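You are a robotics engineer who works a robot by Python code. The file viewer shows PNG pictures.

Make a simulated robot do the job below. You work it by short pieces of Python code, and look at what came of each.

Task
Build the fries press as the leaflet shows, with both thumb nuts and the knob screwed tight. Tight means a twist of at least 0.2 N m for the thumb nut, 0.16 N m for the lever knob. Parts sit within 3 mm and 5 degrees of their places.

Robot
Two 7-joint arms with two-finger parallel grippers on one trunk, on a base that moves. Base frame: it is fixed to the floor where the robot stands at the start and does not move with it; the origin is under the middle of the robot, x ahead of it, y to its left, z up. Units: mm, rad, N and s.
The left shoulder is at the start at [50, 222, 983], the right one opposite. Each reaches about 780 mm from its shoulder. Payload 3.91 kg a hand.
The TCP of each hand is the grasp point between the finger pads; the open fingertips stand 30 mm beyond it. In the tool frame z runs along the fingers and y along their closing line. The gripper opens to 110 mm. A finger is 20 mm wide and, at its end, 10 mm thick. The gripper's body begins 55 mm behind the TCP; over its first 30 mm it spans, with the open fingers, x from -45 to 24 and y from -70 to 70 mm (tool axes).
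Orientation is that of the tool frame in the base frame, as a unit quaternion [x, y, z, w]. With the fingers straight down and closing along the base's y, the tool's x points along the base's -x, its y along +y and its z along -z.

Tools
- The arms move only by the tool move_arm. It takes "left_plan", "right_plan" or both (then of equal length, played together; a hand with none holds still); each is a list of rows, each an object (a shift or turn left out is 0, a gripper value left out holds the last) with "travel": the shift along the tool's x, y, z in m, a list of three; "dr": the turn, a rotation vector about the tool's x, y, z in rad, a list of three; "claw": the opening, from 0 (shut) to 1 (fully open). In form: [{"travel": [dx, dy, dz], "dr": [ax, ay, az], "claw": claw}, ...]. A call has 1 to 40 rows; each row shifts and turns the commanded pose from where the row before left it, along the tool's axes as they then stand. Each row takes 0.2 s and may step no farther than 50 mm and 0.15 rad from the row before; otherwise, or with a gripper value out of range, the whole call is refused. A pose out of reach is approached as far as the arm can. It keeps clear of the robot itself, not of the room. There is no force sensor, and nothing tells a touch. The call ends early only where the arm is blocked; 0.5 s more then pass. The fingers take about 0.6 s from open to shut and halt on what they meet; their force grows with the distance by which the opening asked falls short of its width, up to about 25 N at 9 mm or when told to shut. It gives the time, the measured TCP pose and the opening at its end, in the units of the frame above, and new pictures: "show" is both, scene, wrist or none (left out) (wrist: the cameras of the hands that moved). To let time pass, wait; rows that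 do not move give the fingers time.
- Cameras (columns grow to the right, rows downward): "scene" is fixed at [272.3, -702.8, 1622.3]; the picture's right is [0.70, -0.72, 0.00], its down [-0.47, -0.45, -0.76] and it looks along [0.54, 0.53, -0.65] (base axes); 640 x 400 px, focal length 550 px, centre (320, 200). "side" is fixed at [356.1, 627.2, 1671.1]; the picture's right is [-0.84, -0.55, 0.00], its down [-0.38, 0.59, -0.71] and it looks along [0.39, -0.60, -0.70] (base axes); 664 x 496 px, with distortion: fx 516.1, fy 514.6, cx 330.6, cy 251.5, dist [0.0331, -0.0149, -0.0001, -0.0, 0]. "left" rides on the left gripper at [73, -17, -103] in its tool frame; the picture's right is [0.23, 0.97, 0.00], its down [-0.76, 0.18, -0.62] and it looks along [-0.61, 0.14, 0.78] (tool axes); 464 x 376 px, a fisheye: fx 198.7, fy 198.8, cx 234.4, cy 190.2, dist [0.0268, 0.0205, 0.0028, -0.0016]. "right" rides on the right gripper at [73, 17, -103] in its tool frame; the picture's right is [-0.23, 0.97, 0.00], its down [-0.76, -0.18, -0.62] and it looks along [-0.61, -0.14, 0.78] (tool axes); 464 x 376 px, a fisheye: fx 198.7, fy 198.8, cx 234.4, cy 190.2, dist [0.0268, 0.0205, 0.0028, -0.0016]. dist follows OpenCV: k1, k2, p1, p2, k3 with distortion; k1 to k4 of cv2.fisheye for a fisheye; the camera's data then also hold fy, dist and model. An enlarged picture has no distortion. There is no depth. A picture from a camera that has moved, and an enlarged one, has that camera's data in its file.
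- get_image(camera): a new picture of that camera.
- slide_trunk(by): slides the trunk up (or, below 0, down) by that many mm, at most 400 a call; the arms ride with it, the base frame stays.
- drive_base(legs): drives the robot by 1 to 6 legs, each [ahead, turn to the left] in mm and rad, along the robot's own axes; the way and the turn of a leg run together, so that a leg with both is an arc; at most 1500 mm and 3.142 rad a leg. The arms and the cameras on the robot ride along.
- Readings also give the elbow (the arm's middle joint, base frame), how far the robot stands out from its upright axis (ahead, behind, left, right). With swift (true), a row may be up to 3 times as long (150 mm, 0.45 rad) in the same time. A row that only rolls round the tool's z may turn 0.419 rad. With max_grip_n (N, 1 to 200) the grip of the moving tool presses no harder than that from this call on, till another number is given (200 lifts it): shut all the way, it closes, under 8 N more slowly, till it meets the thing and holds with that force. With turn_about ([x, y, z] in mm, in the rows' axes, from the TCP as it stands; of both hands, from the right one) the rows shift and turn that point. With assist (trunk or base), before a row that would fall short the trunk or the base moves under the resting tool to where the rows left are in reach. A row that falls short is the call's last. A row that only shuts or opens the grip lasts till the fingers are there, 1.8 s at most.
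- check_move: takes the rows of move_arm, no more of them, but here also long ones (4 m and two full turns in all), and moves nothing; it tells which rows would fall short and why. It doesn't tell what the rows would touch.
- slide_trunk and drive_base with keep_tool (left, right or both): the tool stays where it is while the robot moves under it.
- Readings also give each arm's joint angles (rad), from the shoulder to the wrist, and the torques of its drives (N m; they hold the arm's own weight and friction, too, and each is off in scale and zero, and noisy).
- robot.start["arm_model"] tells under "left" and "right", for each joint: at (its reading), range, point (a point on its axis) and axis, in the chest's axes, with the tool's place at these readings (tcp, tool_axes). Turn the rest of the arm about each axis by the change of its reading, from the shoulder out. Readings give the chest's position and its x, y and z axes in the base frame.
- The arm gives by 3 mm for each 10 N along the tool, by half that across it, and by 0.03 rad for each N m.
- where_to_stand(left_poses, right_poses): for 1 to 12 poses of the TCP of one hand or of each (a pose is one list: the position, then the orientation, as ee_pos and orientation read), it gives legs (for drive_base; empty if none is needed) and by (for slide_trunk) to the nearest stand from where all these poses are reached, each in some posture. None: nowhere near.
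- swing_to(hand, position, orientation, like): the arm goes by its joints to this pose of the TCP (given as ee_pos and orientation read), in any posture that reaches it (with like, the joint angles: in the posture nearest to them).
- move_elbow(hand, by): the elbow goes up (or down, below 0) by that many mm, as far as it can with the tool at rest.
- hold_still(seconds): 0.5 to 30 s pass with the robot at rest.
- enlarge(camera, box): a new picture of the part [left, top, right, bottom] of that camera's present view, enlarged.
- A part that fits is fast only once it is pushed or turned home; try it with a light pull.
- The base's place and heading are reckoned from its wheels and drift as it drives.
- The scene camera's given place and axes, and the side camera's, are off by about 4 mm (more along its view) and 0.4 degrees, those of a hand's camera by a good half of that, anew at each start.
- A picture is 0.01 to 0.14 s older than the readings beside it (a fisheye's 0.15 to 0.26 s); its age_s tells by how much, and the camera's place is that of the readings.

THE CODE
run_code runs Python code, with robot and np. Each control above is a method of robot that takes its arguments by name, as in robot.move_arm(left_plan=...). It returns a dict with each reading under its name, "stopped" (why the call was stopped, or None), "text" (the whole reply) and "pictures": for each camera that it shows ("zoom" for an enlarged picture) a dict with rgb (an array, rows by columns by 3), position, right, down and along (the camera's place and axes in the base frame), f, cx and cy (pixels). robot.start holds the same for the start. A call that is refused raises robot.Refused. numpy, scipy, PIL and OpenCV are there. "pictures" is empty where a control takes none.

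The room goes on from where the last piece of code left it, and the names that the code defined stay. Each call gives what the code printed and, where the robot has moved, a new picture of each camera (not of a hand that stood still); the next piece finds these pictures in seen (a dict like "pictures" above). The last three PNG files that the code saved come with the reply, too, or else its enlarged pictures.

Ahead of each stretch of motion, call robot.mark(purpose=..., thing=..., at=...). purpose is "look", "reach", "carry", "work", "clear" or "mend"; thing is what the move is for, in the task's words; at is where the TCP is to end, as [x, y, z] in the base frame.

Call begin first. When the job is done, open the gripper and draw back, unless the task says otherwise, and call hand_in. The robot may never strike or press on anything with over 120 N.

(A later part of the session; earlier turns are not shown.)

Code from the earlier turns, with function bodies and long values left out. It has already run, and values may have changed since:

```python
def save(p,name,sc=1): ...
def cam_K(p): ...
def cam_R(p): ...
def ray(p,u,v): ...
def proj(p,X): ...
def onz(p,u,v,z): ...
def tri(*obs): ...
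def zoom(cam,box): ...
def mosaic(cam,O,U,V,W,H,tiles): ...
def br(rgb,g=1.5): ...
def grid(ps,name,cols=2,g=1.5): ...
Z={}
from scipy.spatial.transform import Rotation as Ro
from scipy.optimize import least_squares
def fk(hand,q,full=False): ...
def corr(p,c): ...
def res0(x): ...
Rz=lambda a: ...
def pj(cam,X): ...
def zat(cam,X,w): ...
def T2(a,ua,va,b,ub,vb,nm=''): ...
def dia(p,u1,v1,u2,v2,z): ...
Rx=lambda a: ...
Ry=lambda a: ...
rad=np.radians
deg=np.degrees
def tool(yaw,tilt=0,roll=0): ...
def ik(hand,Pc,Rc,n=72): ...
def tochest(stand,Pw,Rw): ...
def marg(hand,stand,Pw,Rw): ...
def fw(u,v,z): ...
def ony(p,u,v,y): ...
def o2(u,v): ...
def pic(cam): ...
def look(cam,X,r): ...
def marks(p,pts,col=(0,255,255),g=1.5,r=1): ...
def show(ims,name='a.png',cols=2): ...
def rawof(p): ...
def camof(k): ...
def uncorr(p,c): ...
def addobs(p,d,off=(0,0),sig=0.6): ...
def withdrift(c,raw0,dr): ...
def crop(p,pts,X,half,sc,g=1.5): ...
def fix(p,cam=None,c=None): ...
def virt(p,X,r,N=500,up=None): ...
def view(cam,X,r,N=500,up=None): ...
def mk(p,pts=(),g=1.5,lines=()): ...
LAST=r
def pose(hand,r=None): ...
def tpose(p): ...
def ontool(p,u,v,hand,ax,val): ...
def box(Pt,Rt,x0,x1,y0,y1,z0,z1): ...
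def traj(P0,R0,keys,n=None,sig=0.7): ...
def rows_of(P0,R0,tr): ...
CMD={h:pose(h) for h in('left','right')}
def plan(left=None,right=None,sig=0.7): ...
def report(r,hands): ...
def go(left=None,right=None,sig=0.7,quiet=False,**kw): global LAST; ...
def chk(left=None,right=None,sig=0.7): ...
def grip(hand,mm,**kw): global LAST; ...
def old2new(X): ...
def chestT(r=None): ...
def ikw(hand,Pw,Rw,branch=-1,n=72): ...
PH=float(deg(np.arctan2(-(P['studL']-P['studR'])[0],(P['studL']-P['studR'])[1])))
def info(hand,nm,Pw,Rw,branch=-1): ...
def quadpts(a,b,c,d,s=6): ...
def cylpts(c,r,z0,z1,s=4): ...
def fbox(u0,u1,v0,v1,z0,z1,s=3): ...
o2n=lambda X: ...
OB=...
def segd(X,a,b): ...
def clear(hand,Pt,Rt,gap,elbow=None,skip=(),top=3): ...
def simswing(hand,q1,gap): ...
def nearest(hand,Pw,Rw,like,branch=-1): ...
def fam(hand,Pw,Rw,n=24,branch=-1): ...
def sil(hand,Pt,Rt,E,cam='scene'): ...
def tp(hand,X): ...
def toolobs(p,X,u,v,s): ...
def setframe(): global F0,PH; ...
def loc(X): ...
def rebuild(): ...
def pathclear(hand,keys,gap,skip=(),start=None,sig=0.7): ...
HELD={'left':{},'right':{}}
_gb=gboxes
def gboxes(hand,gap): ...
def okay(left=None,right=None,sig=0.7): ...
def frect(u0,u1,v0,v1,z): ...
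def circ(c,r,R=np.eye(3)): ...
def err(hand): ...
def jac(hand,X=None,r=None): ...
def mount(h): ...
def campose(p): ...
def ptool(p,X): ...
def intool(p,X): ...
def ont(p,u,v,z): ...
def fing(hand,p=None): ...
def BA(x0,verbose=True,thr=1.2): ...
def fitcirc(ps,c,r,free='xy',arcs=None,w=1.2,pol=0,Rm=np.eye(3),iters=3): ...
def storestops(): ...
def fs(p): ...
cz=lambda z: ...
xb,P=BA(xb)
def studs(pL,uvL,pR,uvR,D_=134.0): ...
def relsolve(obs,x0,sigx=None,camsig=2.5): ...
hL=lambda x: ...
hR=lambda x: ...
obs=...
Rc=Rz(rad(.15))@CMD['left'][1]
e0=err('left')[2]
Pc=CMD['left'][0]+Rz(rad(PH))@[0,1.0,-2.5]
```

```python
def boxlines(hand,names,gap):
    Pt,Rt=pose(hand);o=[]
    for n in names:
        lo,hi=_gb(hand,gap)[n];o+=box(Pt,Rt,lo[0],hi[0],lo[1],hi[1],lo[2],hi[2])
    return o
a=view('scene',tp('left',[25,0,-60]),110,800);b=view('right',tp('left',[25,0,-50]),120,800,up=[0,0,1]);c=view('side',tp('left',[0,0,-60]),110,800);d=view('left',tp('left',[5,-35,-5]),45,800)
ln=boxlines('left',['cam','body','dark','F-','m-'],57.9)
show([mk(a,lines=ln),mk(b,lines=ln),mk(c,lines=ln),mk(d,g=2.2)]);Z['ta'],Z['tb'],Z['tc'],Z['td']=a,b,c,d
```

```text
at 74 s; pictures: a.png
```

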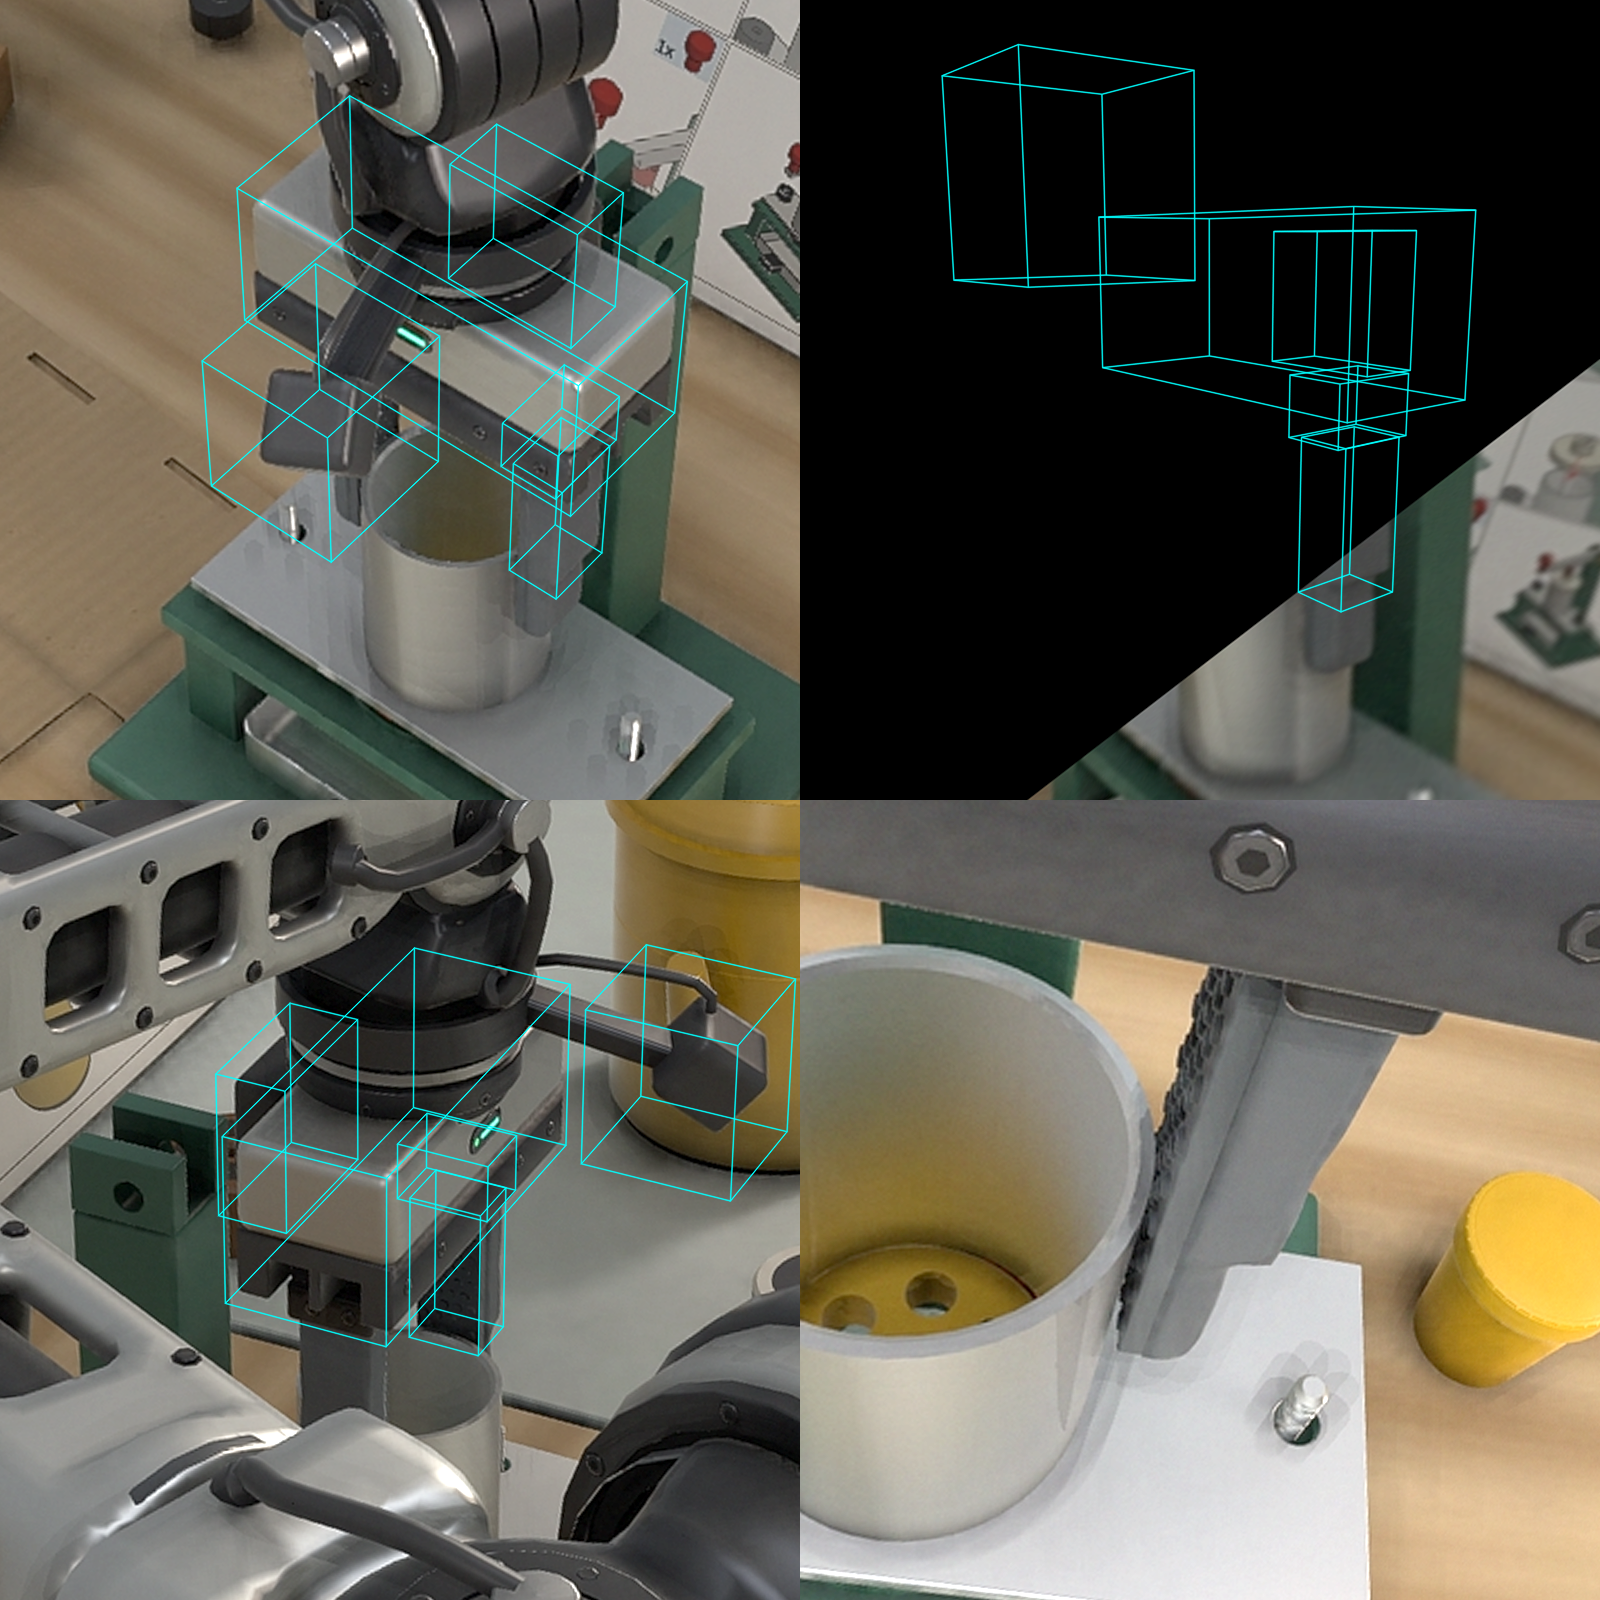

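```python
def ontx(p,u,v,x):
    Pt,Rt=campose(p);o,d=ray(p,u,v);o=(o-Pt)@Rt;d=d@Rt;return (o+d*(x-o[0])/d[0]).round(1)
for uv in[(320,553),(398,553),(428,472),(472,462),(512,375),(598,235),(642,215),(483,185)]: print(ontx(Z['td'],*uv,10))
def _gb(hand,gap):
    s=-1 if hand=='left' else 1;g=gap/2;o={}
    for nm,x,t,z0,z1 in[('f',10,10,8,30),('F',11,14,-8,8),('G',11,18,-48,-8),('m',13,21,-60,-48)]:
        o[nm+'+']=([-x,g,z0],[x,g+t,z1]);o[nm+'-']=([-x,-g-t,z0],[x,-g,z1])
    o.update({'body':([-24,-55,-105],[24,55,-54]),'dark':([-45,-18,-102],[-24,18,-60]),'cam':([60,18*s-17,-130],[100,18*s+17,-94]),'camarm':([24,12*s-10,-135],[70,12*s+10,-110])});return o
HELD['left']={}
OB['barrel']=cylpts(fw(0,0,0),29,879,949.5,3);OB['plate']=fbox(-35,35,-80,80,876,879.3,5)
c,Rc=chestT()
for nm,v in(('L',67),('R',-67)):
    print(nm)
    for psi in range(-180,181,20):
        Pt=fw(0,v,914);cl=clear('left',Pt,tool(psi),33,skip=('plate','studs','deck'),top=2);Q,m,E=ikw('left',Pt,tool(psi),1,72)
        k=np.abs(E[:,2]-1160).argmin() if len(E) else None;print(psi,cl,Q[k].round(2) if k is not None else None)
```

```text
[ 10.  -29.4  28.8]
[ 10.  -39.4  25.3]
[ 10.  -38.2   2.7]
[ 10.  -42.4  -1.1]
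[ 10.  -41.6 -18.9]
[ 10.  -42.4 -40.2]
[ 10.  -44.9 -43.4]
[ 10.  -31.8 -43.2]
L
-180 [(3.3, 'barrel', 'G+'), (33.1, 'post', 'body')] [ 1.61  0.2  -1.77  1.79 -1.57  1.38  1.98]
-160 [(2.4, 'barrel', 'G+'), (19.2, 'post', 'body')] [ 1.61  0.2  -1.77  1.79 -1.57  1.38  2.33]
-140 [(9.2, 'barrel', 'G+'), (23.4, 'post', 'body')] [ 1.61  0.2  -1.77  1.79 -1.57  1.38  2.68]
-120 [(19.9, 'barrel', 'body'), (21.7, 'post', 'body')] [ 1.87  0.11 -2.03  1.79 -1.34  1.1   3.  ]
-100 [(22.3, 'post', 'body'), (23.0, 'barrel', 'body')] [ 1.61  0.2  -1.77  1.79 -1.57  1.38 -2.9 ]
-80 [(22.1, 'barrel', 'body'), (34.3, 'post', 'dark')] [ 1.61  0.2  -1.77  1.79 -1.57  1.38 -2.55]
-60 [(15.6, 'barrel', 'G-'), (30.9, 'post', 'dark')] [ 1.61  0.2  -1.77  1.79 -1.57  1.38 -2.21]
-40 [(5.6, 'barrel', 'G-'), (33.7, 'post', 'dark')] [ 1.61  0.2  -1.77  1.79 -1.57  1.38 -1.86]
-20 [(2.0, 'barrel', 'G-'), (30.5, 'post', 'dark')] [ 1.61  0.2  -1.77  1.79 -1.57  1.38 -1.51]
0 [(3.3, 'barrel', 'G-'), (33.1, 'post', 'body')] [ 1.61  0.2  -1.77  1.79 -1.57  1.38 -1.16]
20 [(2.4, 'barrel', 'G-'), (19.2, 'post', 'body')] [ 1.61  0.2  -1.77  1.79 -1.57  1.38 -0.81]
40 [(9.2, 'barrel', 'G-'), (23.4, 'post', 'body')] [ 1.61  0.2  -1.77  1.79 -1.57  1.38 -0.46]
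60 [(19.9, 'barrel', 'body'), (21.7, 'post', 'body')] [ 1.61  0.2  -1.77  1.79 -1.57  1.38 -0.11]
80 [(22.3, 'post', 'body'), (23.0, 'barrel', 'body')] [ 1.61  0.2  -1.77  1.79 -1.57  1.38  0.24]
100 [(3.7, 'post', 'cam'), (22.1, 'barrel', 'body')] [ 1.61  0.2  -1.77  1.79 -1.57  1.38  0.59]
120 [(-6.0, 'post', 'cam'), (15.6, 'barrel', 'G+')] [ 1.61  0.2  -1.77  1.79 -1.57  1.38  0.94]
140 [(-5.6, 'post', 'cam'), (5.6, 'barrel', 'G+')] [ 1.61  0.2  -1.77  1.79 -1.57  1.38  1.29]
160 [(2.0, 'barrel', 'G+'), (23.7, 'post', 'cam')] [ 1.61  0.2  -1.77  1.79 -1.57  1.38  1.63]
180 [(3.3, 'barrel', 'G+'), (33.1, 'post', 'body')] [ 1.61  0.2  -1.77  1.79 -1.57  1.38  1.98]
R
-180 [(3.3, 'barrel', 'G-'), (8.2, 'post', 'cam')] [ 1.61 -0.26 -1.79  1.14 -1.44  1.38  1.78]
-160 [(-6.0, 'post', 'cam'), (2.4, 'barrel', 'G-')] [ 1.61 -0.26 -1.79  1.14 -1.44  1.38  2.13]
-140 [(-6.0, 'post', 'cam'), (9.2, 'barrel', 'G-')] [ 1.61 -0.26 -1.79  1.14 -1.44  1.38  2.48]
-120 [(19.3, 'post', 'cam'), (19.9, 'barrel', 'body')] [ 1.61 -0.26 -1.79  1.14 -1.44  1.38  2.83]
-100 [(23.0, 'barrel', 'body'), (32.0, 'post', 'body')] [ 1.05 -0.34 -1.05  1.14 -2.36  1.91  3.  ]
-80 [(19.0, 'post', 'body'), (22.0, 'barrel', 'body')] [ 1.61 -0.26 -1.79  1.14 -1.44  1.38 -2.75]
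-60 [(15.6, 'barrel', 'G+'), (23.5, 'post', 'body')] [ 1.61 -0.26 -1.79  1.14 -1.44  1.38 -2.41]
-40 [(5.5, 'barrel', 'G+'), (21.3, 'post', 'body')] [ 1.61 -0.26 -1.79  1.14 -1.44  1.38 -2.06]
-20 [(1.9, 'barrel', 'G+'), (23.1, 'post', 'body')] [ 1.61 -0.26 -1.79  1.14 -1.44  1.38 -1.71]
0 [(3.3, 'barrel', 'G+'), (33.7, 'post', 'dark')] [ 1.61 -0.26 -1.79  1.14 -1.44  1.38 -1.36]
20 [(2.4, 'barrel', 'G+'), (31.2, 'post', 'dark')] [ 1.61 -0.26 -1.79  1.14 -1.44  1.38 -1.01]
40 [(9.2, 'barrel', 'G+'), (33.6, 'post', 'dark')] [ 1.61 -0.26 -1.79  1.14 -1.44  1.38 -0.66]
60 [(19.9, 'barrel', 'body'), (30.6, 'post', 'dark')] [ 1.61 -0.26 -1.79  1.14 -1.44  1.38 -0.31]
80 [(23.0, 'barrel', 'body'), (32.0, 'post', 'body')] [ 1.61 -0.26 -1.79  1.14 -1.44  1.38  0.04]
100 [(19.0, 'post', 'body'), (22.0, 'barrel', 'body')] [ 1.61 -0.26 -1.79  1.14 -1.44  1.38  0.39]
120 [(15.6, 'barrel', 'G-'), (23.5, 'post', 'body')] [ 1.61 -0.26 -1.79  1.14 -1.44  1.38  0.74]
140 [(5.5, 'barrel', 'G-'), (21.3, 'post', 'body')] [ 1.61 -0.26 -1.79  1.14 -1.44  1.38  1.09]
160 [(1.9, 'barrel', 'G-'), (23.1, 'post', 'body')] [ 1.61 -0.26 -1.79  1.14 -1.44  1.38  1.43]
180 [(3.3, 'barrel', 'G-'), (8.2, 'post', 'cam')] [ 1.61 -0.26 -1.79  1.14 -1.44  1.38  1.78]
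at 74 s; pictures: none, as the robot has not moved
```

```python
def _gb(hand,gap):
    s=-1 if hand=='left' else 1;g=gap/2;o={}
    for nm,x,t,z0,z1 in[('f',10,10,3,30),('F',11,14.5,-40,3),('m',13,17,-60,-40)]:
        o[nm+'+']=([-x,g,z0],[x,g+t,z1]);o[nm+'-']=([-x,-g-t,z0],[x,-g,z1])
    o.update({'body':([-24,-55,-105],[24,55,-54]),'dark':([-45,-18,-102],[-24,18,-60]),'cam':([60,18*s-17,-130],[100,18*s+17,-94]),'camarm':([24,12*s-10,-135],[70,12*s+10,-110])});return o
robot.mark(purpose='clear',thing='barrel',at=(CMD['left'][0]+[0,0,60]).tolist())
grip('left',74)
Pc=CMD['left'][0];N1=P['nut1']
K=[(Pc+[-2,1,48],None,25),([770,-270,1015],tool(15),44,46),([835,-60,985],tool(55),44),([846,110,920],tool(92),44),([N1[0],N1[1],875],tool(100),25)]
pathclear('left',K,74)
if okay(K):
    robot.mark(purpose='reach',thing='thumb nut',at=[N1[0],N1[1],835.5])
    go(K)
    a=view('left',N1,28,600);b=view('scene',fw(0,0,900),100,600);show([mk(a,[N1],g=2.4),mk(b)]);Z['ta']=a
```

```text
left gap 73.8 pos [763.1, -386.3, 949.6] None
clear: [((5.3, 'f-', 1), 'barrel'), ((18.7, 'dark', 0), 'post'), ((24.0, 'f-', 19), 'knob'), ((29.7, 'f+', 19), 'nut1'), ((34.7, 'f+', 0), 'studs')]
20 rows: every row is in reach
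left at [845.9 145.8 874.6] err [-0.4  0.6 -0.4] rot err [-0.24 -0.1  -0.02] gap 45.8 
  q [1.485, 1.852, -1.834, 2.178, -1.749, 1.271, -0.649] elbow [632.6, 320.6, 1151.7] tq [3.28, 0.08, 4.26, 1.33, 0.0, -0.09, 0.13]
t 78.7 stopped None chest [445.3, -158.1, 1151.2]
at 79 s; pictures: scene, left, side, a.png
```

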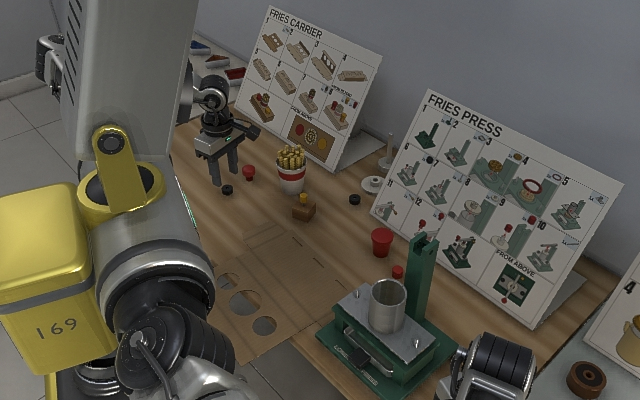

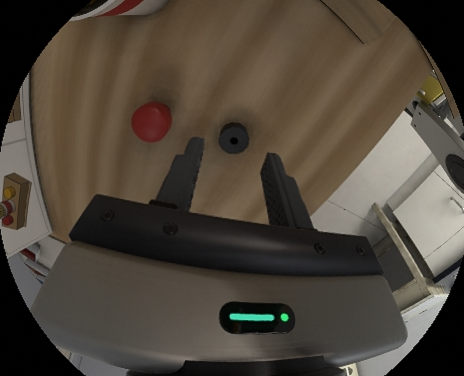

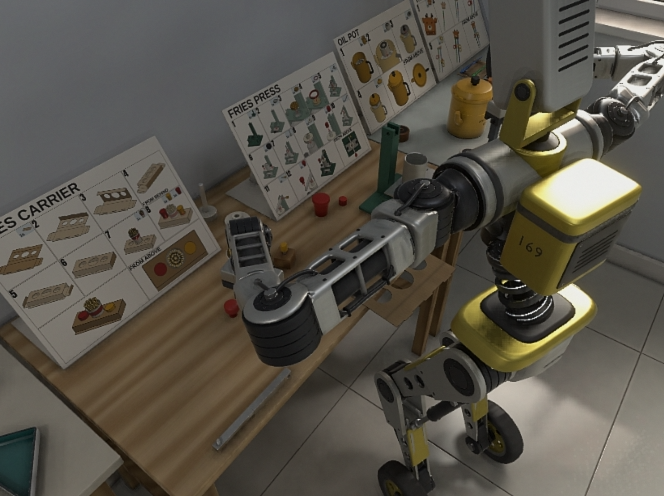

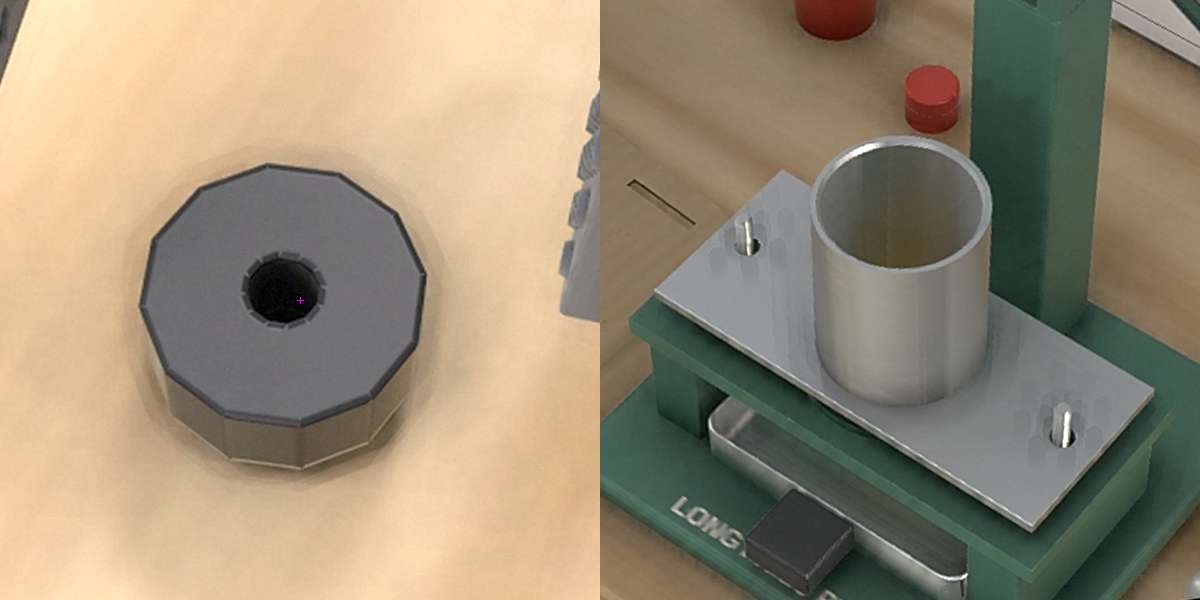

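```python
def nutfit(a,verts,zt):
    V=np.array([ont(a,u,v,zt) for u,v in verts]);c=V.mean(0);d=V-c;ang=deg(np.angle(np.exp(12j*np.arctan2(d[:,1],d[:,0])).mean()))/12
    return c,np.linalg.norm(d,axis=1).mean(),(ang-15+15)%30-15  # turn about tool z that puts flats on the pads
a=Z['ta'];zt=campose(a)[0][2]-816+.5
c,r_,ang=nutfit(a,[(268,164),(340,173),(398,212),(427,274),(418,341),(373,398),(302,425),(224,415),(165,371),(139,305),(151,239),(199,187)],zt)
turn=(ang+15+15)%30-15
print(c,r_,ang,turn,campose(a)[0],ont(a,283.5,290,zt-.5))
NG=CMD['left'][0]+CMD['left'][1]@np.array([c[0],c[1]-0.7,0]);NG[2]=836;RG_=CMD['left'][1]@Rz(rad(turn));print(NG)
go([(NG+[0,0,14],RG_,15),(NG,None,8)],sig=0.5);grip('left',0)
a=view('left',tp('left',[0,0,20]),26,600);show([mk(a,g=2.4)]);Z['ng']=a
```

```text
[-1.14561149  1.03746256 59.70813989] 13.588801636853022 -4.953185070015417 10.046814929984585 [845.53953273 145.1601374  875.20813989] [-0.91540397  1.00016208 59.20813989]
[845.74909148 146.31800931 836.        ]
left at [846.2 145.2 834.9] err [ 0.5 -1.1 -1.1] rot err [-0.   -0.32 -0.12] gap 45.8 
  q [1.41, 1.784, -1.915, 2.126, -1.824, 1.127, -0.782] elbow [651.6, 315.3, 1151.7] tq [4.1, 1.34, 4.02, 1.51, 0.12, -0.12, 0.1]
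t 80.3 stopped None chest [445.4, -158.1, 1151.2]
left gap 25.8 pos [846.2, 145.2, 835.0] None
at 81 s; pictures: scene, left, side, a.png
```

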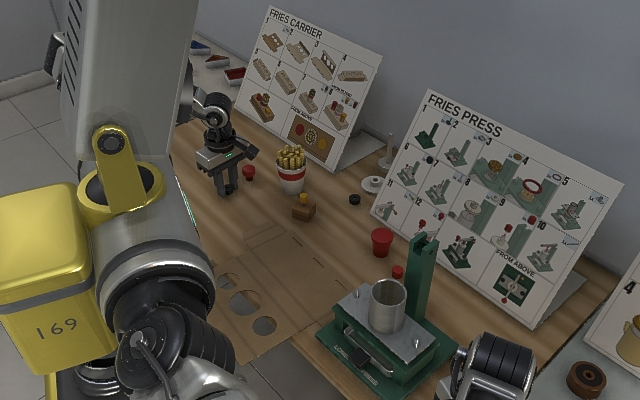

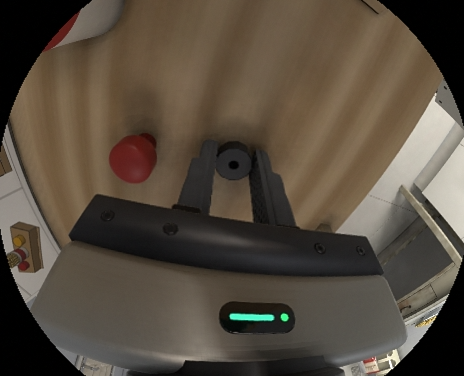

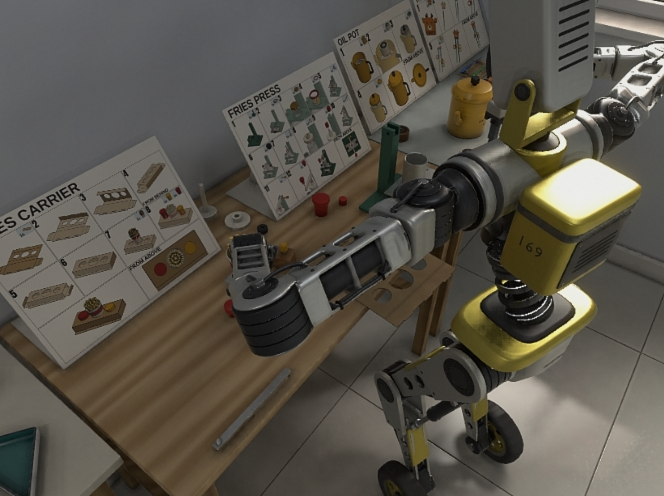

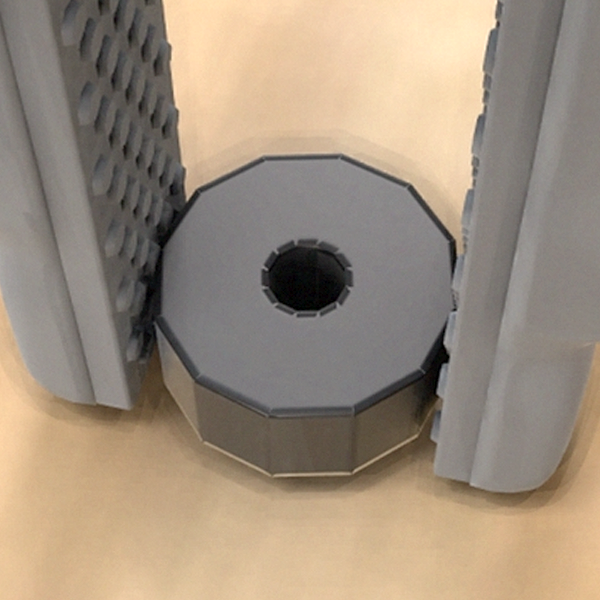

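```python
nt=ont(Z['ng'],307.5,279,19.0);print(nt);HELD['left']={'nut':([-13,-13,19],[13,13,35.5])};OB.pop('nut1')
Pc=CMD['left'][0]
K=[(Pc+[0,0,45],None,25),([835,-20,950],tool(88),44),([780,-265,975],tool(85),44),(fw(0,67,962),tool(85),20)]
pathclear('left',K,26,skip=('table',))
if okay(K):
    robot.mark(purpose='carry',thing='thumb nut',at=fw(0,67,927).tolist())
    go(K)
    a=view('left',fw(0,67,915),32,600);b=view('scene',fw(0,67,915),42,600);show([mk(a,[P['studL']],g=2.2),mk(b,[P['studL']],g=2)]);Z['ta'],Z['tb']=a,b
```

```text
[-1.29070203  0.60431262 19.        ]
clear: [((25.0, 'nut', 16), 'barrel'), ((26.0, 'body', 16), 'post'), ((28.2, 'F-', 0), 'knob'), ((32.5, 'nut', 16), 'studs'), ((42.3, 'cam', 0), 'fries')]
17 rows: every row is in reach
left at [ 771.3 -320.2  959.3] err [ 1.4 -1.  -2.7] rot err [ 0.08 -0.08  0.38] gap 25.8 
  q [1.656, 0.209, -1.655, 1.791, -1.504, 1.492, 0.319] elbow [865.6, -47.2, 1172.9] tq [13.38, -0.12, 4.62, 0.19, -0.03, -0.29, 0.07]
t 85.0 stopped None chest [446.0, -159.1, 1150.3]
at 85 s; pictures: scene, left, side, a.png
```

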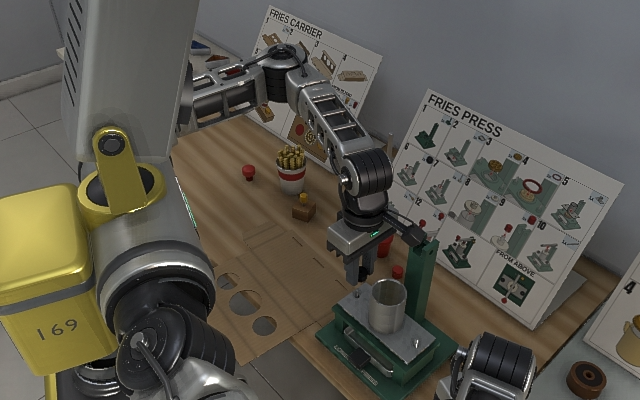

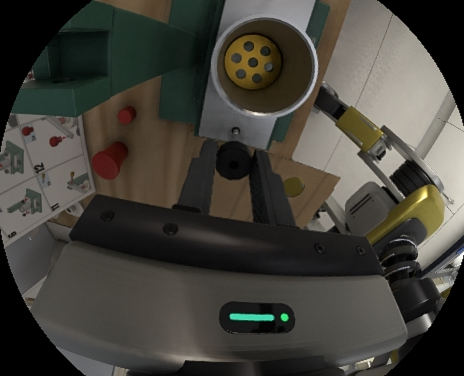

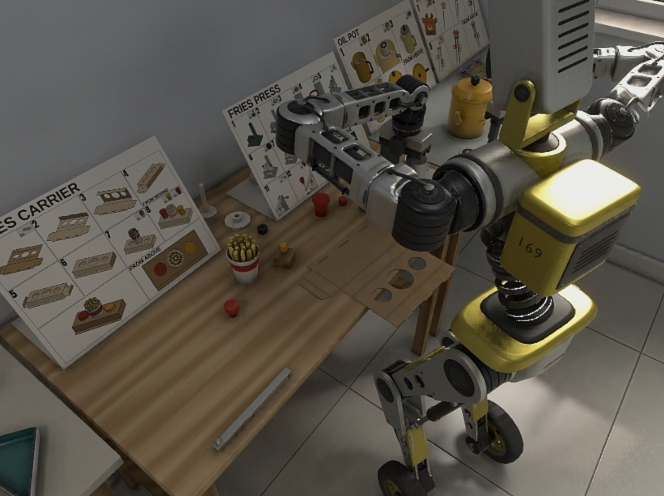

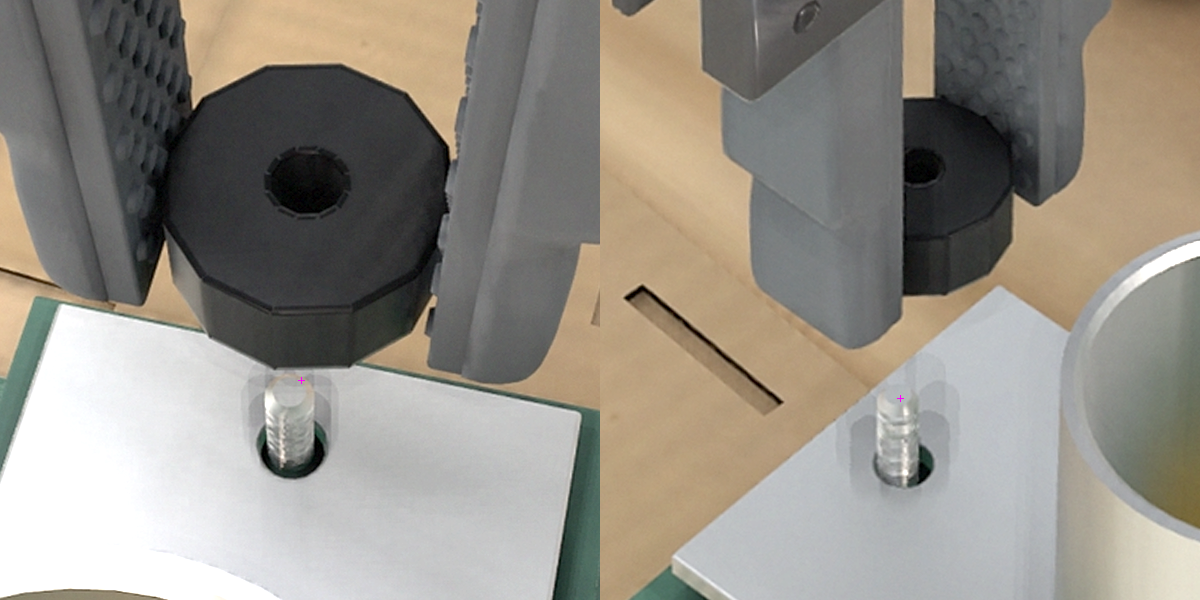

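```python
N=lambda x:(x[0],x[1],x[2])
x=relsolve([(Z['ta'],307.5,182,N,.15),(Z['tb'],322,166,N,.2),(Z['ta'],289.5,392,(0,67,894.3),.2),(Z['tb'],297,395,(0,67,894.3),.2)],np.array([0,67,940.3]),[9,9,1.5],1.5)
print(loc(pose('left')[0]),loc(campose(Z['ta'])[0]),loc(CMD['left'][0]))
Pc=CMD['left'][0]+Rz(rad(PH))@[-x[0],67-x[1],0];dz=x[2]-16.5-894.3;print(dz)
go([(Pc+[0,0,-8],None,12),(Pc+[0,0,-(dz-4)],None,10)],sig=0.5)
a=view('left',fw(0,67,900),26,600);b=view('scene',fw(0,67,900),30,600);show([mk(a,g=2.2),mk(b,g=2)]);Z['ta'],Z['tb']=a,b
```

```text
x [  2.48  65.55 942.64] +- [0.21 0.34 0.49] res [0.3, 0.5, 0.5, 0.5] shifts [('left', [0.9, 2.6, -3.1]), ('scene', [-0.1, -0.2, 0.5])]
[  1.4  66.1 959.3] [  1.9  64.2 960.7] [ -0.  67. 962.]
31.83737135297656
left at [ 768.6 -318.   933.1] err [ 1.  -0.4 -1.1] rot err [ 0.08 -0.08  0.38] gap 25.8 
  q [1.611, 0.206, -1.696, 1.798, -1.56, 1.45, 0.333] elbow [866.2, -50.2, 1159.8] tq [12.92, -0.88, 4.7, 0.07, 0.01, -0.22, 0.05]
t 86.4 stopped None chest [446.0, -159.1, 1150.3]
at 86 s; pictures: scene, left, side, a.png
```

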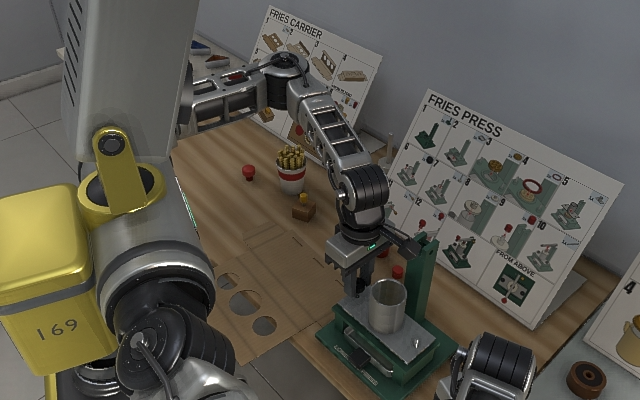

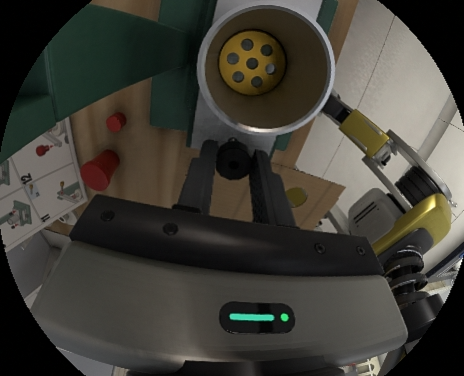

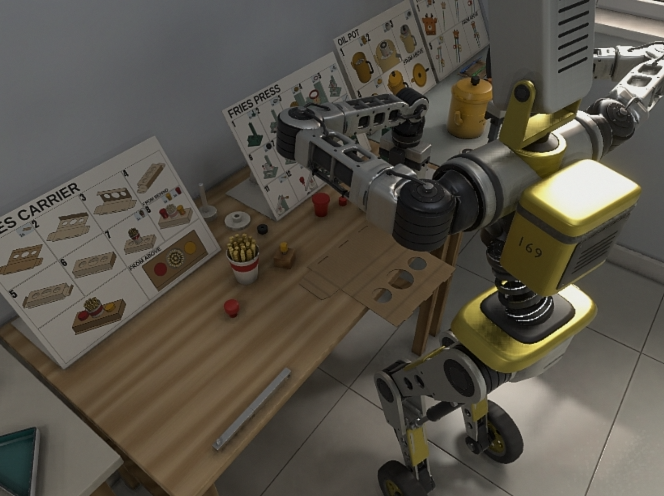

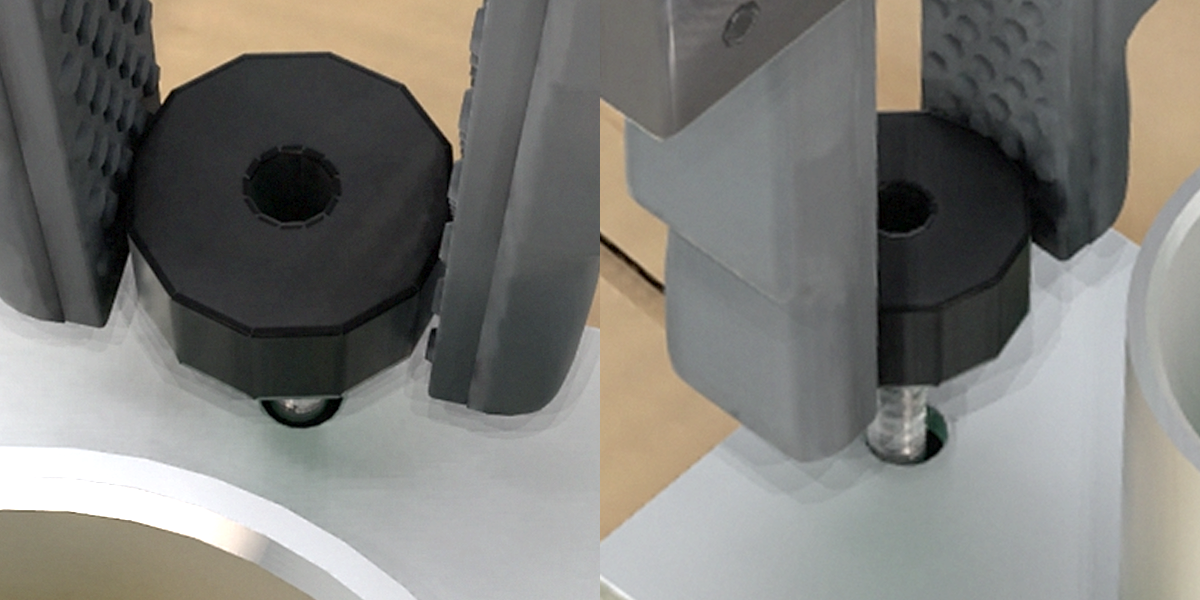

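```python
x=relsolve([(Z['ta'],292,187,N,.15),(Z['tb'],298,208,N,.2),(Z['ta'],300,390,(0.3,66.2,879.3),.3),(Z['tb'],306,433,(0.3,66.2,879.3),.3),(Z['k3'],220.5,220,(0,67,894.3),.2)],np.array([0,67,914.5]),[9,9,1.5],1.5)
cor=np.clip([-x[0],67-x[1]],-1,1)
Pc=CMD['left'][0]+Rz(rad(PH))@[cor[0],cor[1],0]
robot.mark(purpose='work',thing='thumb nut',at=fw(0,67,915).tolist())
go([(Pc+[0,0,-2],None,4),(Pc+[0,0,-8],None,4)],sig=0.3)
a=view('left',fw(0,67,900),26,500);b=view('scene',fw(0,67,900),30,500);show([mk(a,g=2.2),mk(b,g=2)]);Z['ta'],Z['tb']=a,b
```

```text
x [ -0.67  66.49 914.95] +- [0.28 0.37 0.54] res [0.1, 0.2, 0.4, 0.1, 0.2] shifts [('left', [0.2, -1.3, -2.0]), ('scene', [0.0, -0.3, 0.0])]
left at [ 768.3 -318.1  925.4] err [ 0.  -1.  -0.8] rot err [ 0.08 -0.08  0.38] gap 25.8 
  q [1.597, 0.206, -1.709, 1.796, -1.574, 1.44, 0.332] elbow [864.5, -48.2, 1156.3] tq [13.14, -1.07, 4.65, 0.17, 0.0, -0.26, 0.19]
t 87.4 stopped None chest [446.0, -159.0, 1150.3]
at 87 s; pictures: scene, left, side, a.png
```

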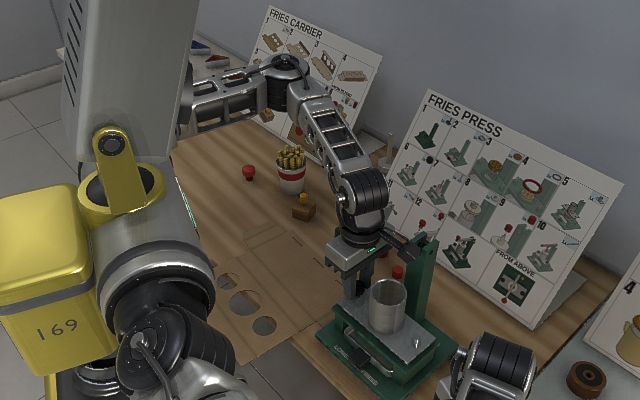

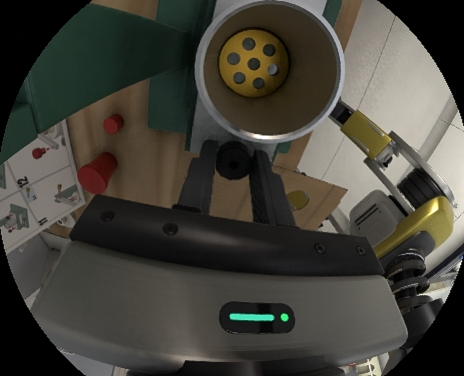

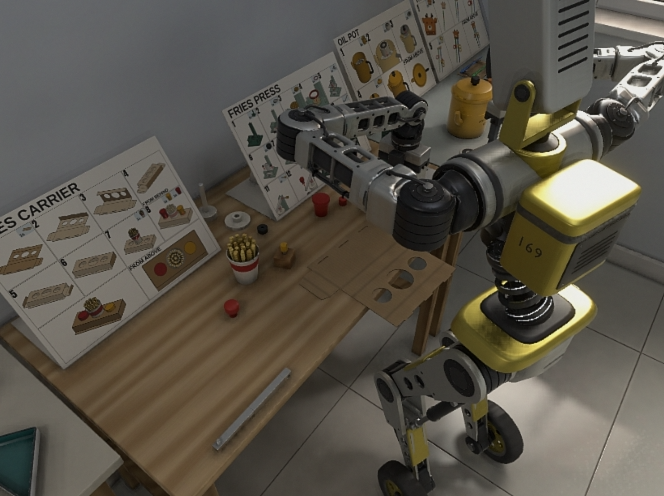

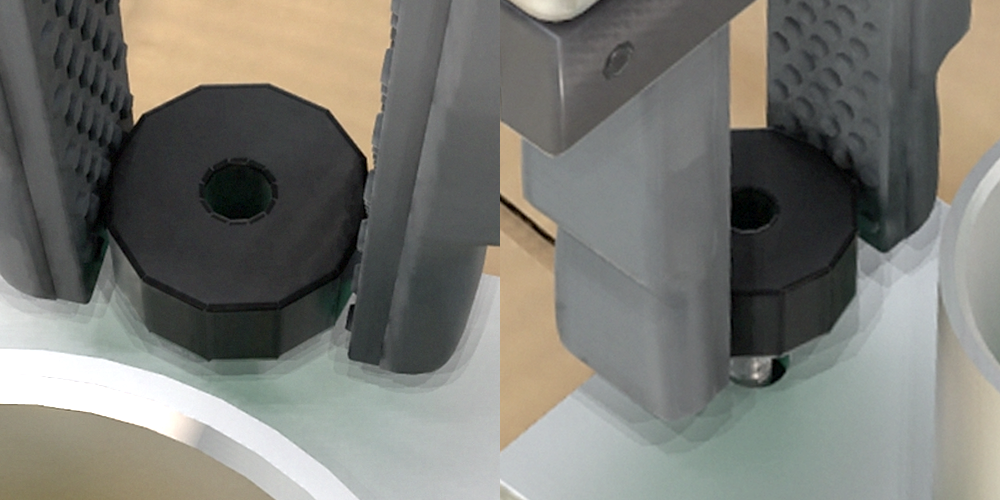

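```python
def tq(hand): return np.array(LAST[hand+'_joint torques'])
for i in range(3):
    go([(CMD['left'][0]+[0,0,-4],None,5)],sig=0.2,quiet=True);print(pose('left')[0],err('left').round(1),tq('left'))
    if err('left')[2]>0.7: break
```

```text
[ 770.1 -317.4  921.4] [ 1.8 -0.3 -0.8] [13.1   0.05  5.21  0.27  0.06 -0.23  0.05]
[ 769.  -318.7  919.2] [ 0.7 -1.6  1. ] [11.62 -1.17  3.69 -0.14 -0.06 -0.68  0.07]
at 89 s; pictures: scene, left, side
```

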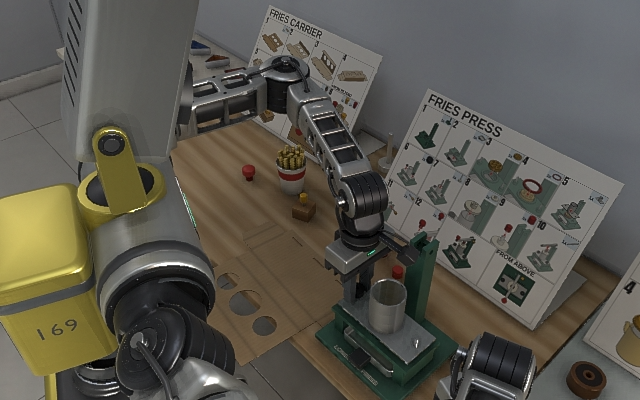

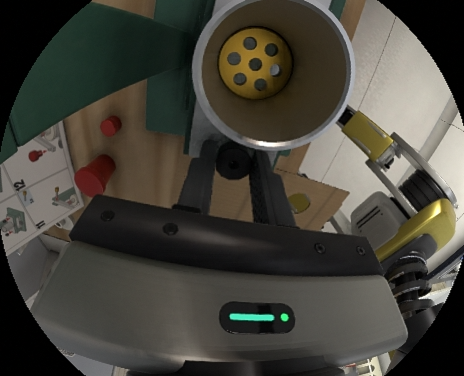

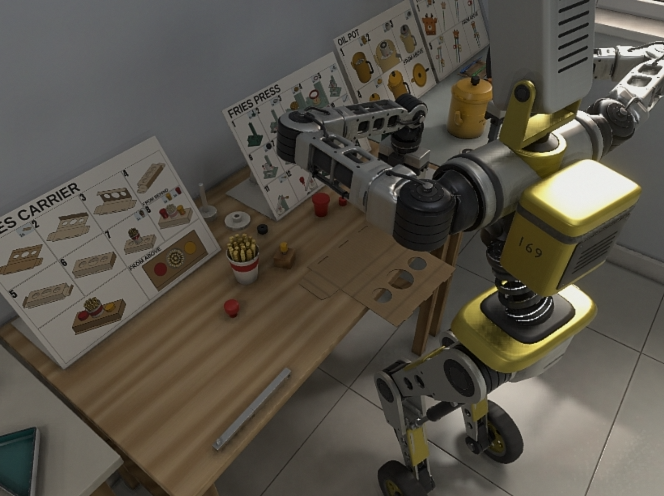

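```python
def rollrows(th,mx=0.41):
    n=int(np.ceil(abs(th)/mx))+(1 if abs(th)>0.5 else 0);w=np.ones(n)
    if n>2: w[0]=w[-1]=.5
    return [{'dr':[0,0,float(x)]} for x in w/w.sum()*th]
def roll(hand,degs,about=None,pre=[],post=[],quiet=False,mx=0.41,**kw):
    "clockwise (seen from behind the hand) positive; pre/post: extra rows"
    global LAST
    rows=pre+rollrows(rad(degs),mx)+post;Pc,Rc=CMD[hand];a=np.zeros(3) if about is None else np.array(about,float)
    if about is not None: kw['turn_about']=[float(v) for v in a]
    LAST=robot.move_arm(**{hand+'_plan':rows},**kw)
    Q=Pc+Rc@a
    for r_ in rows: Q=Q+Rc@np.array(r_.get('travel',[0,0,0]))*1000;Rc=Rc@Ro.from_rotvec(r_.get('dr',[0,0,0])).as_matrix()
    CMD[hand]=(Q-Rc@a,Rc);st_(hand)
    if LAST['stopped']: print(LAST['text'][:500]);CMD[hand]=pose(hand);raise RuntimeError('stopped')
def yawof(R): return deg(np.arctan2(-R[1,0],-R[0,0]))
def st_(hand):
    Pm,Rm=pose(hand);print('t%.1f'%LAST['time'],'loc',loc(Pm),'err',err(hand).round(1),'yaw %.1f lag %.1f'%(yawof(Rm),deg(Ro.from_matrix(Rm.T@CMD[hand][1]).as_rotvec())[2]),'gap',LAST[hand+'_finger_gap'],'q7',LAST[hand+'_joint angles'][6],'tq',tq(hand))
def nutz(v,uv,p): pass
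Z['n0']=view('scene',fw(0,67,893),25,500)
roll('left',185,about=[-1,0,0])
Z['n1']=view('scene',fw(0,67,893),25,500);a=view('left',tp('left',[0,0,22]),26,500)
show([mk(Z['n0'],g=2.2),mk(Z['n1'],g=2.2),mk(a,g=2.2)],cols=3)
```

```text
t91.0 loc [ -1.1  67.7 917.8] err [ 0.4 -3.3 -0.4] yaw -99.7 lag 0.3 gap 25.8 q7 -2.892 tq [12.24 -0.22  3.28  0.84  0.1   0.21  0.11]
at 91 s; pictures: scene, left, side, a.png
```

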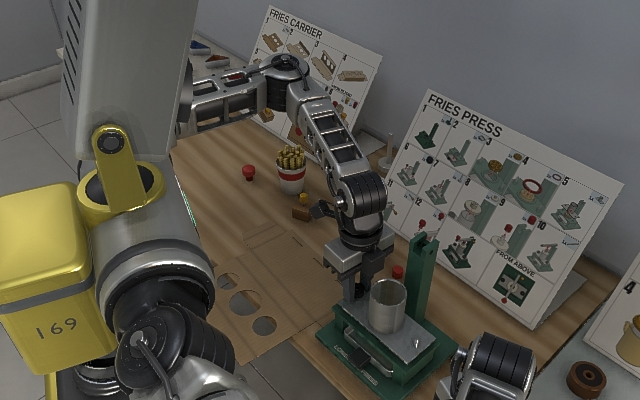

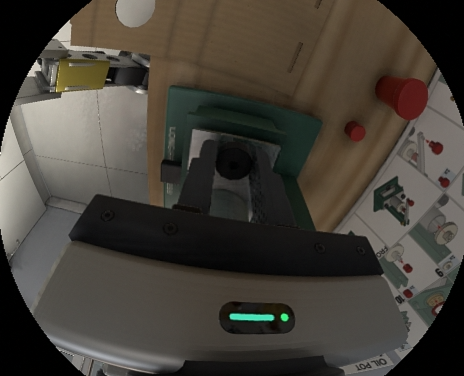

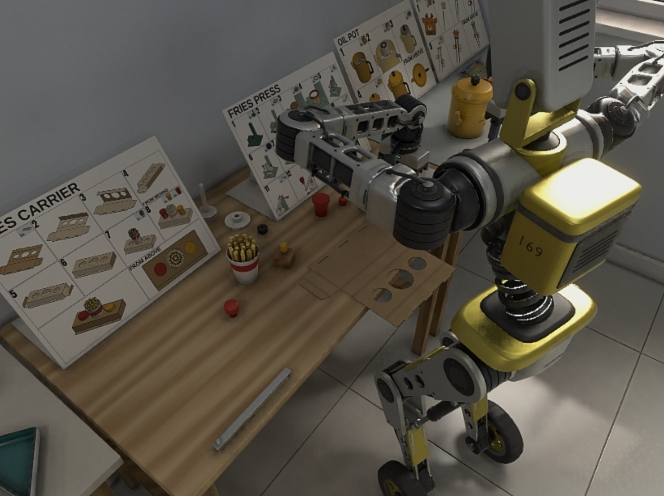

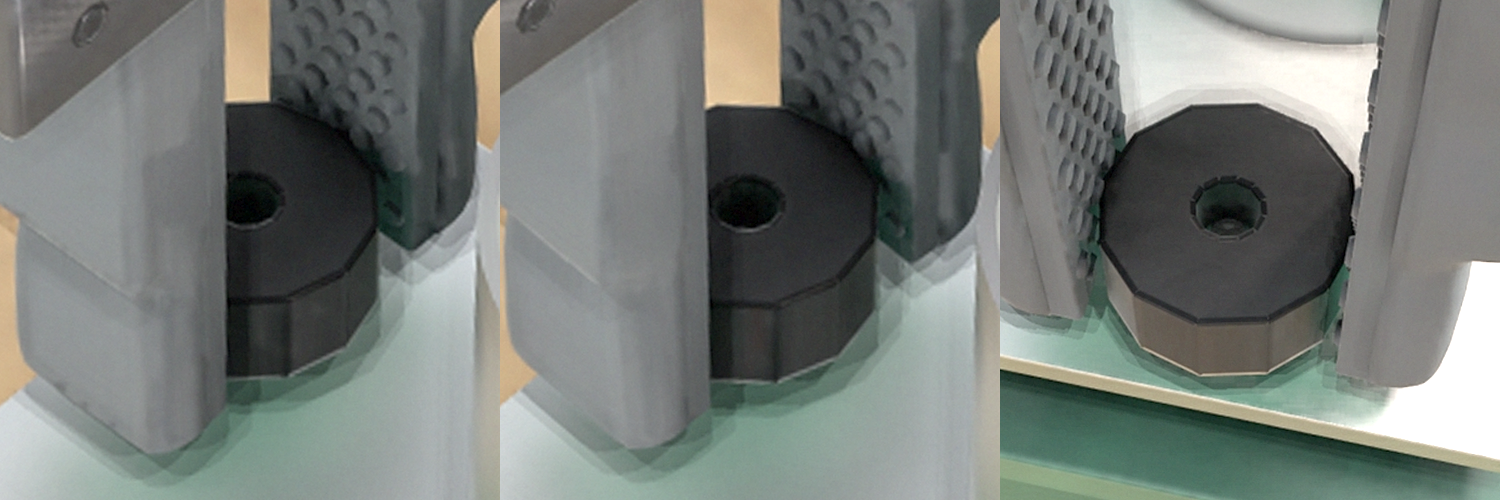

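```python
def cycle(hand,degs,center=None,dz=0.5,opn=33,force=10,back=None):
    "open, wind back, shut, turn clockwise"
    back=degs if back is None else back
    Pc,Rc=CMD[hand];tgt=(Pc if center is None else np.r_[center[:2],Pc[2]])-[0,0,dz]
    pre=[{'claw':opn/110,'travel':(Rc.T@(tgt-Pc)/1000).tolist()},{'claw':opn/110}]+rollrows(-rad(back))+[{'claw':0.0}]
    roll(hand,degs,pre=pre,max_grip_n=force)
CL=np.array([768.2,-317.7]);ims=[]
for i in range(3):
    cycle('left',180,CL)
    p=view('scene',fw(0,67,893),25,500);ims.append(mk(p,g=2.2,pts=[fw(0,67,895.8)]))
    if tq('left')[6]<-0.08: break
show(ims,cols=3)
```

```text
t96.5 loc [ -0.2  69.2 916.6] err [ 1.7  0.7 -1.1] yaw -100.2 lag -0.2 gap 26.2 q7 -2.906 tq [13.12 -1.64  5.53 -0.92 -0.23 -0.88  0.  ]
t102.2 loc [ -0.8  68.6 914.9] err [ 1.   0.2 -2.3] yaw -100.0 lag 0.0 gap 26.2 q7 -2.897 tq [14.01 -1.58  6.41  0.57  0.15 -0.63 -0.01]
t107.8 loc [ -0.7  69.  915.1] err [ 1.2  0.5 -1.6] yaw -100.2 lag -0.2 gap 26.2 q7 -2.904 tq [14.71 -1.69  6.23 -0.4  -0.21 -0.74  0.11]
at 108 s; pictures: scene, left, side, a.png
```

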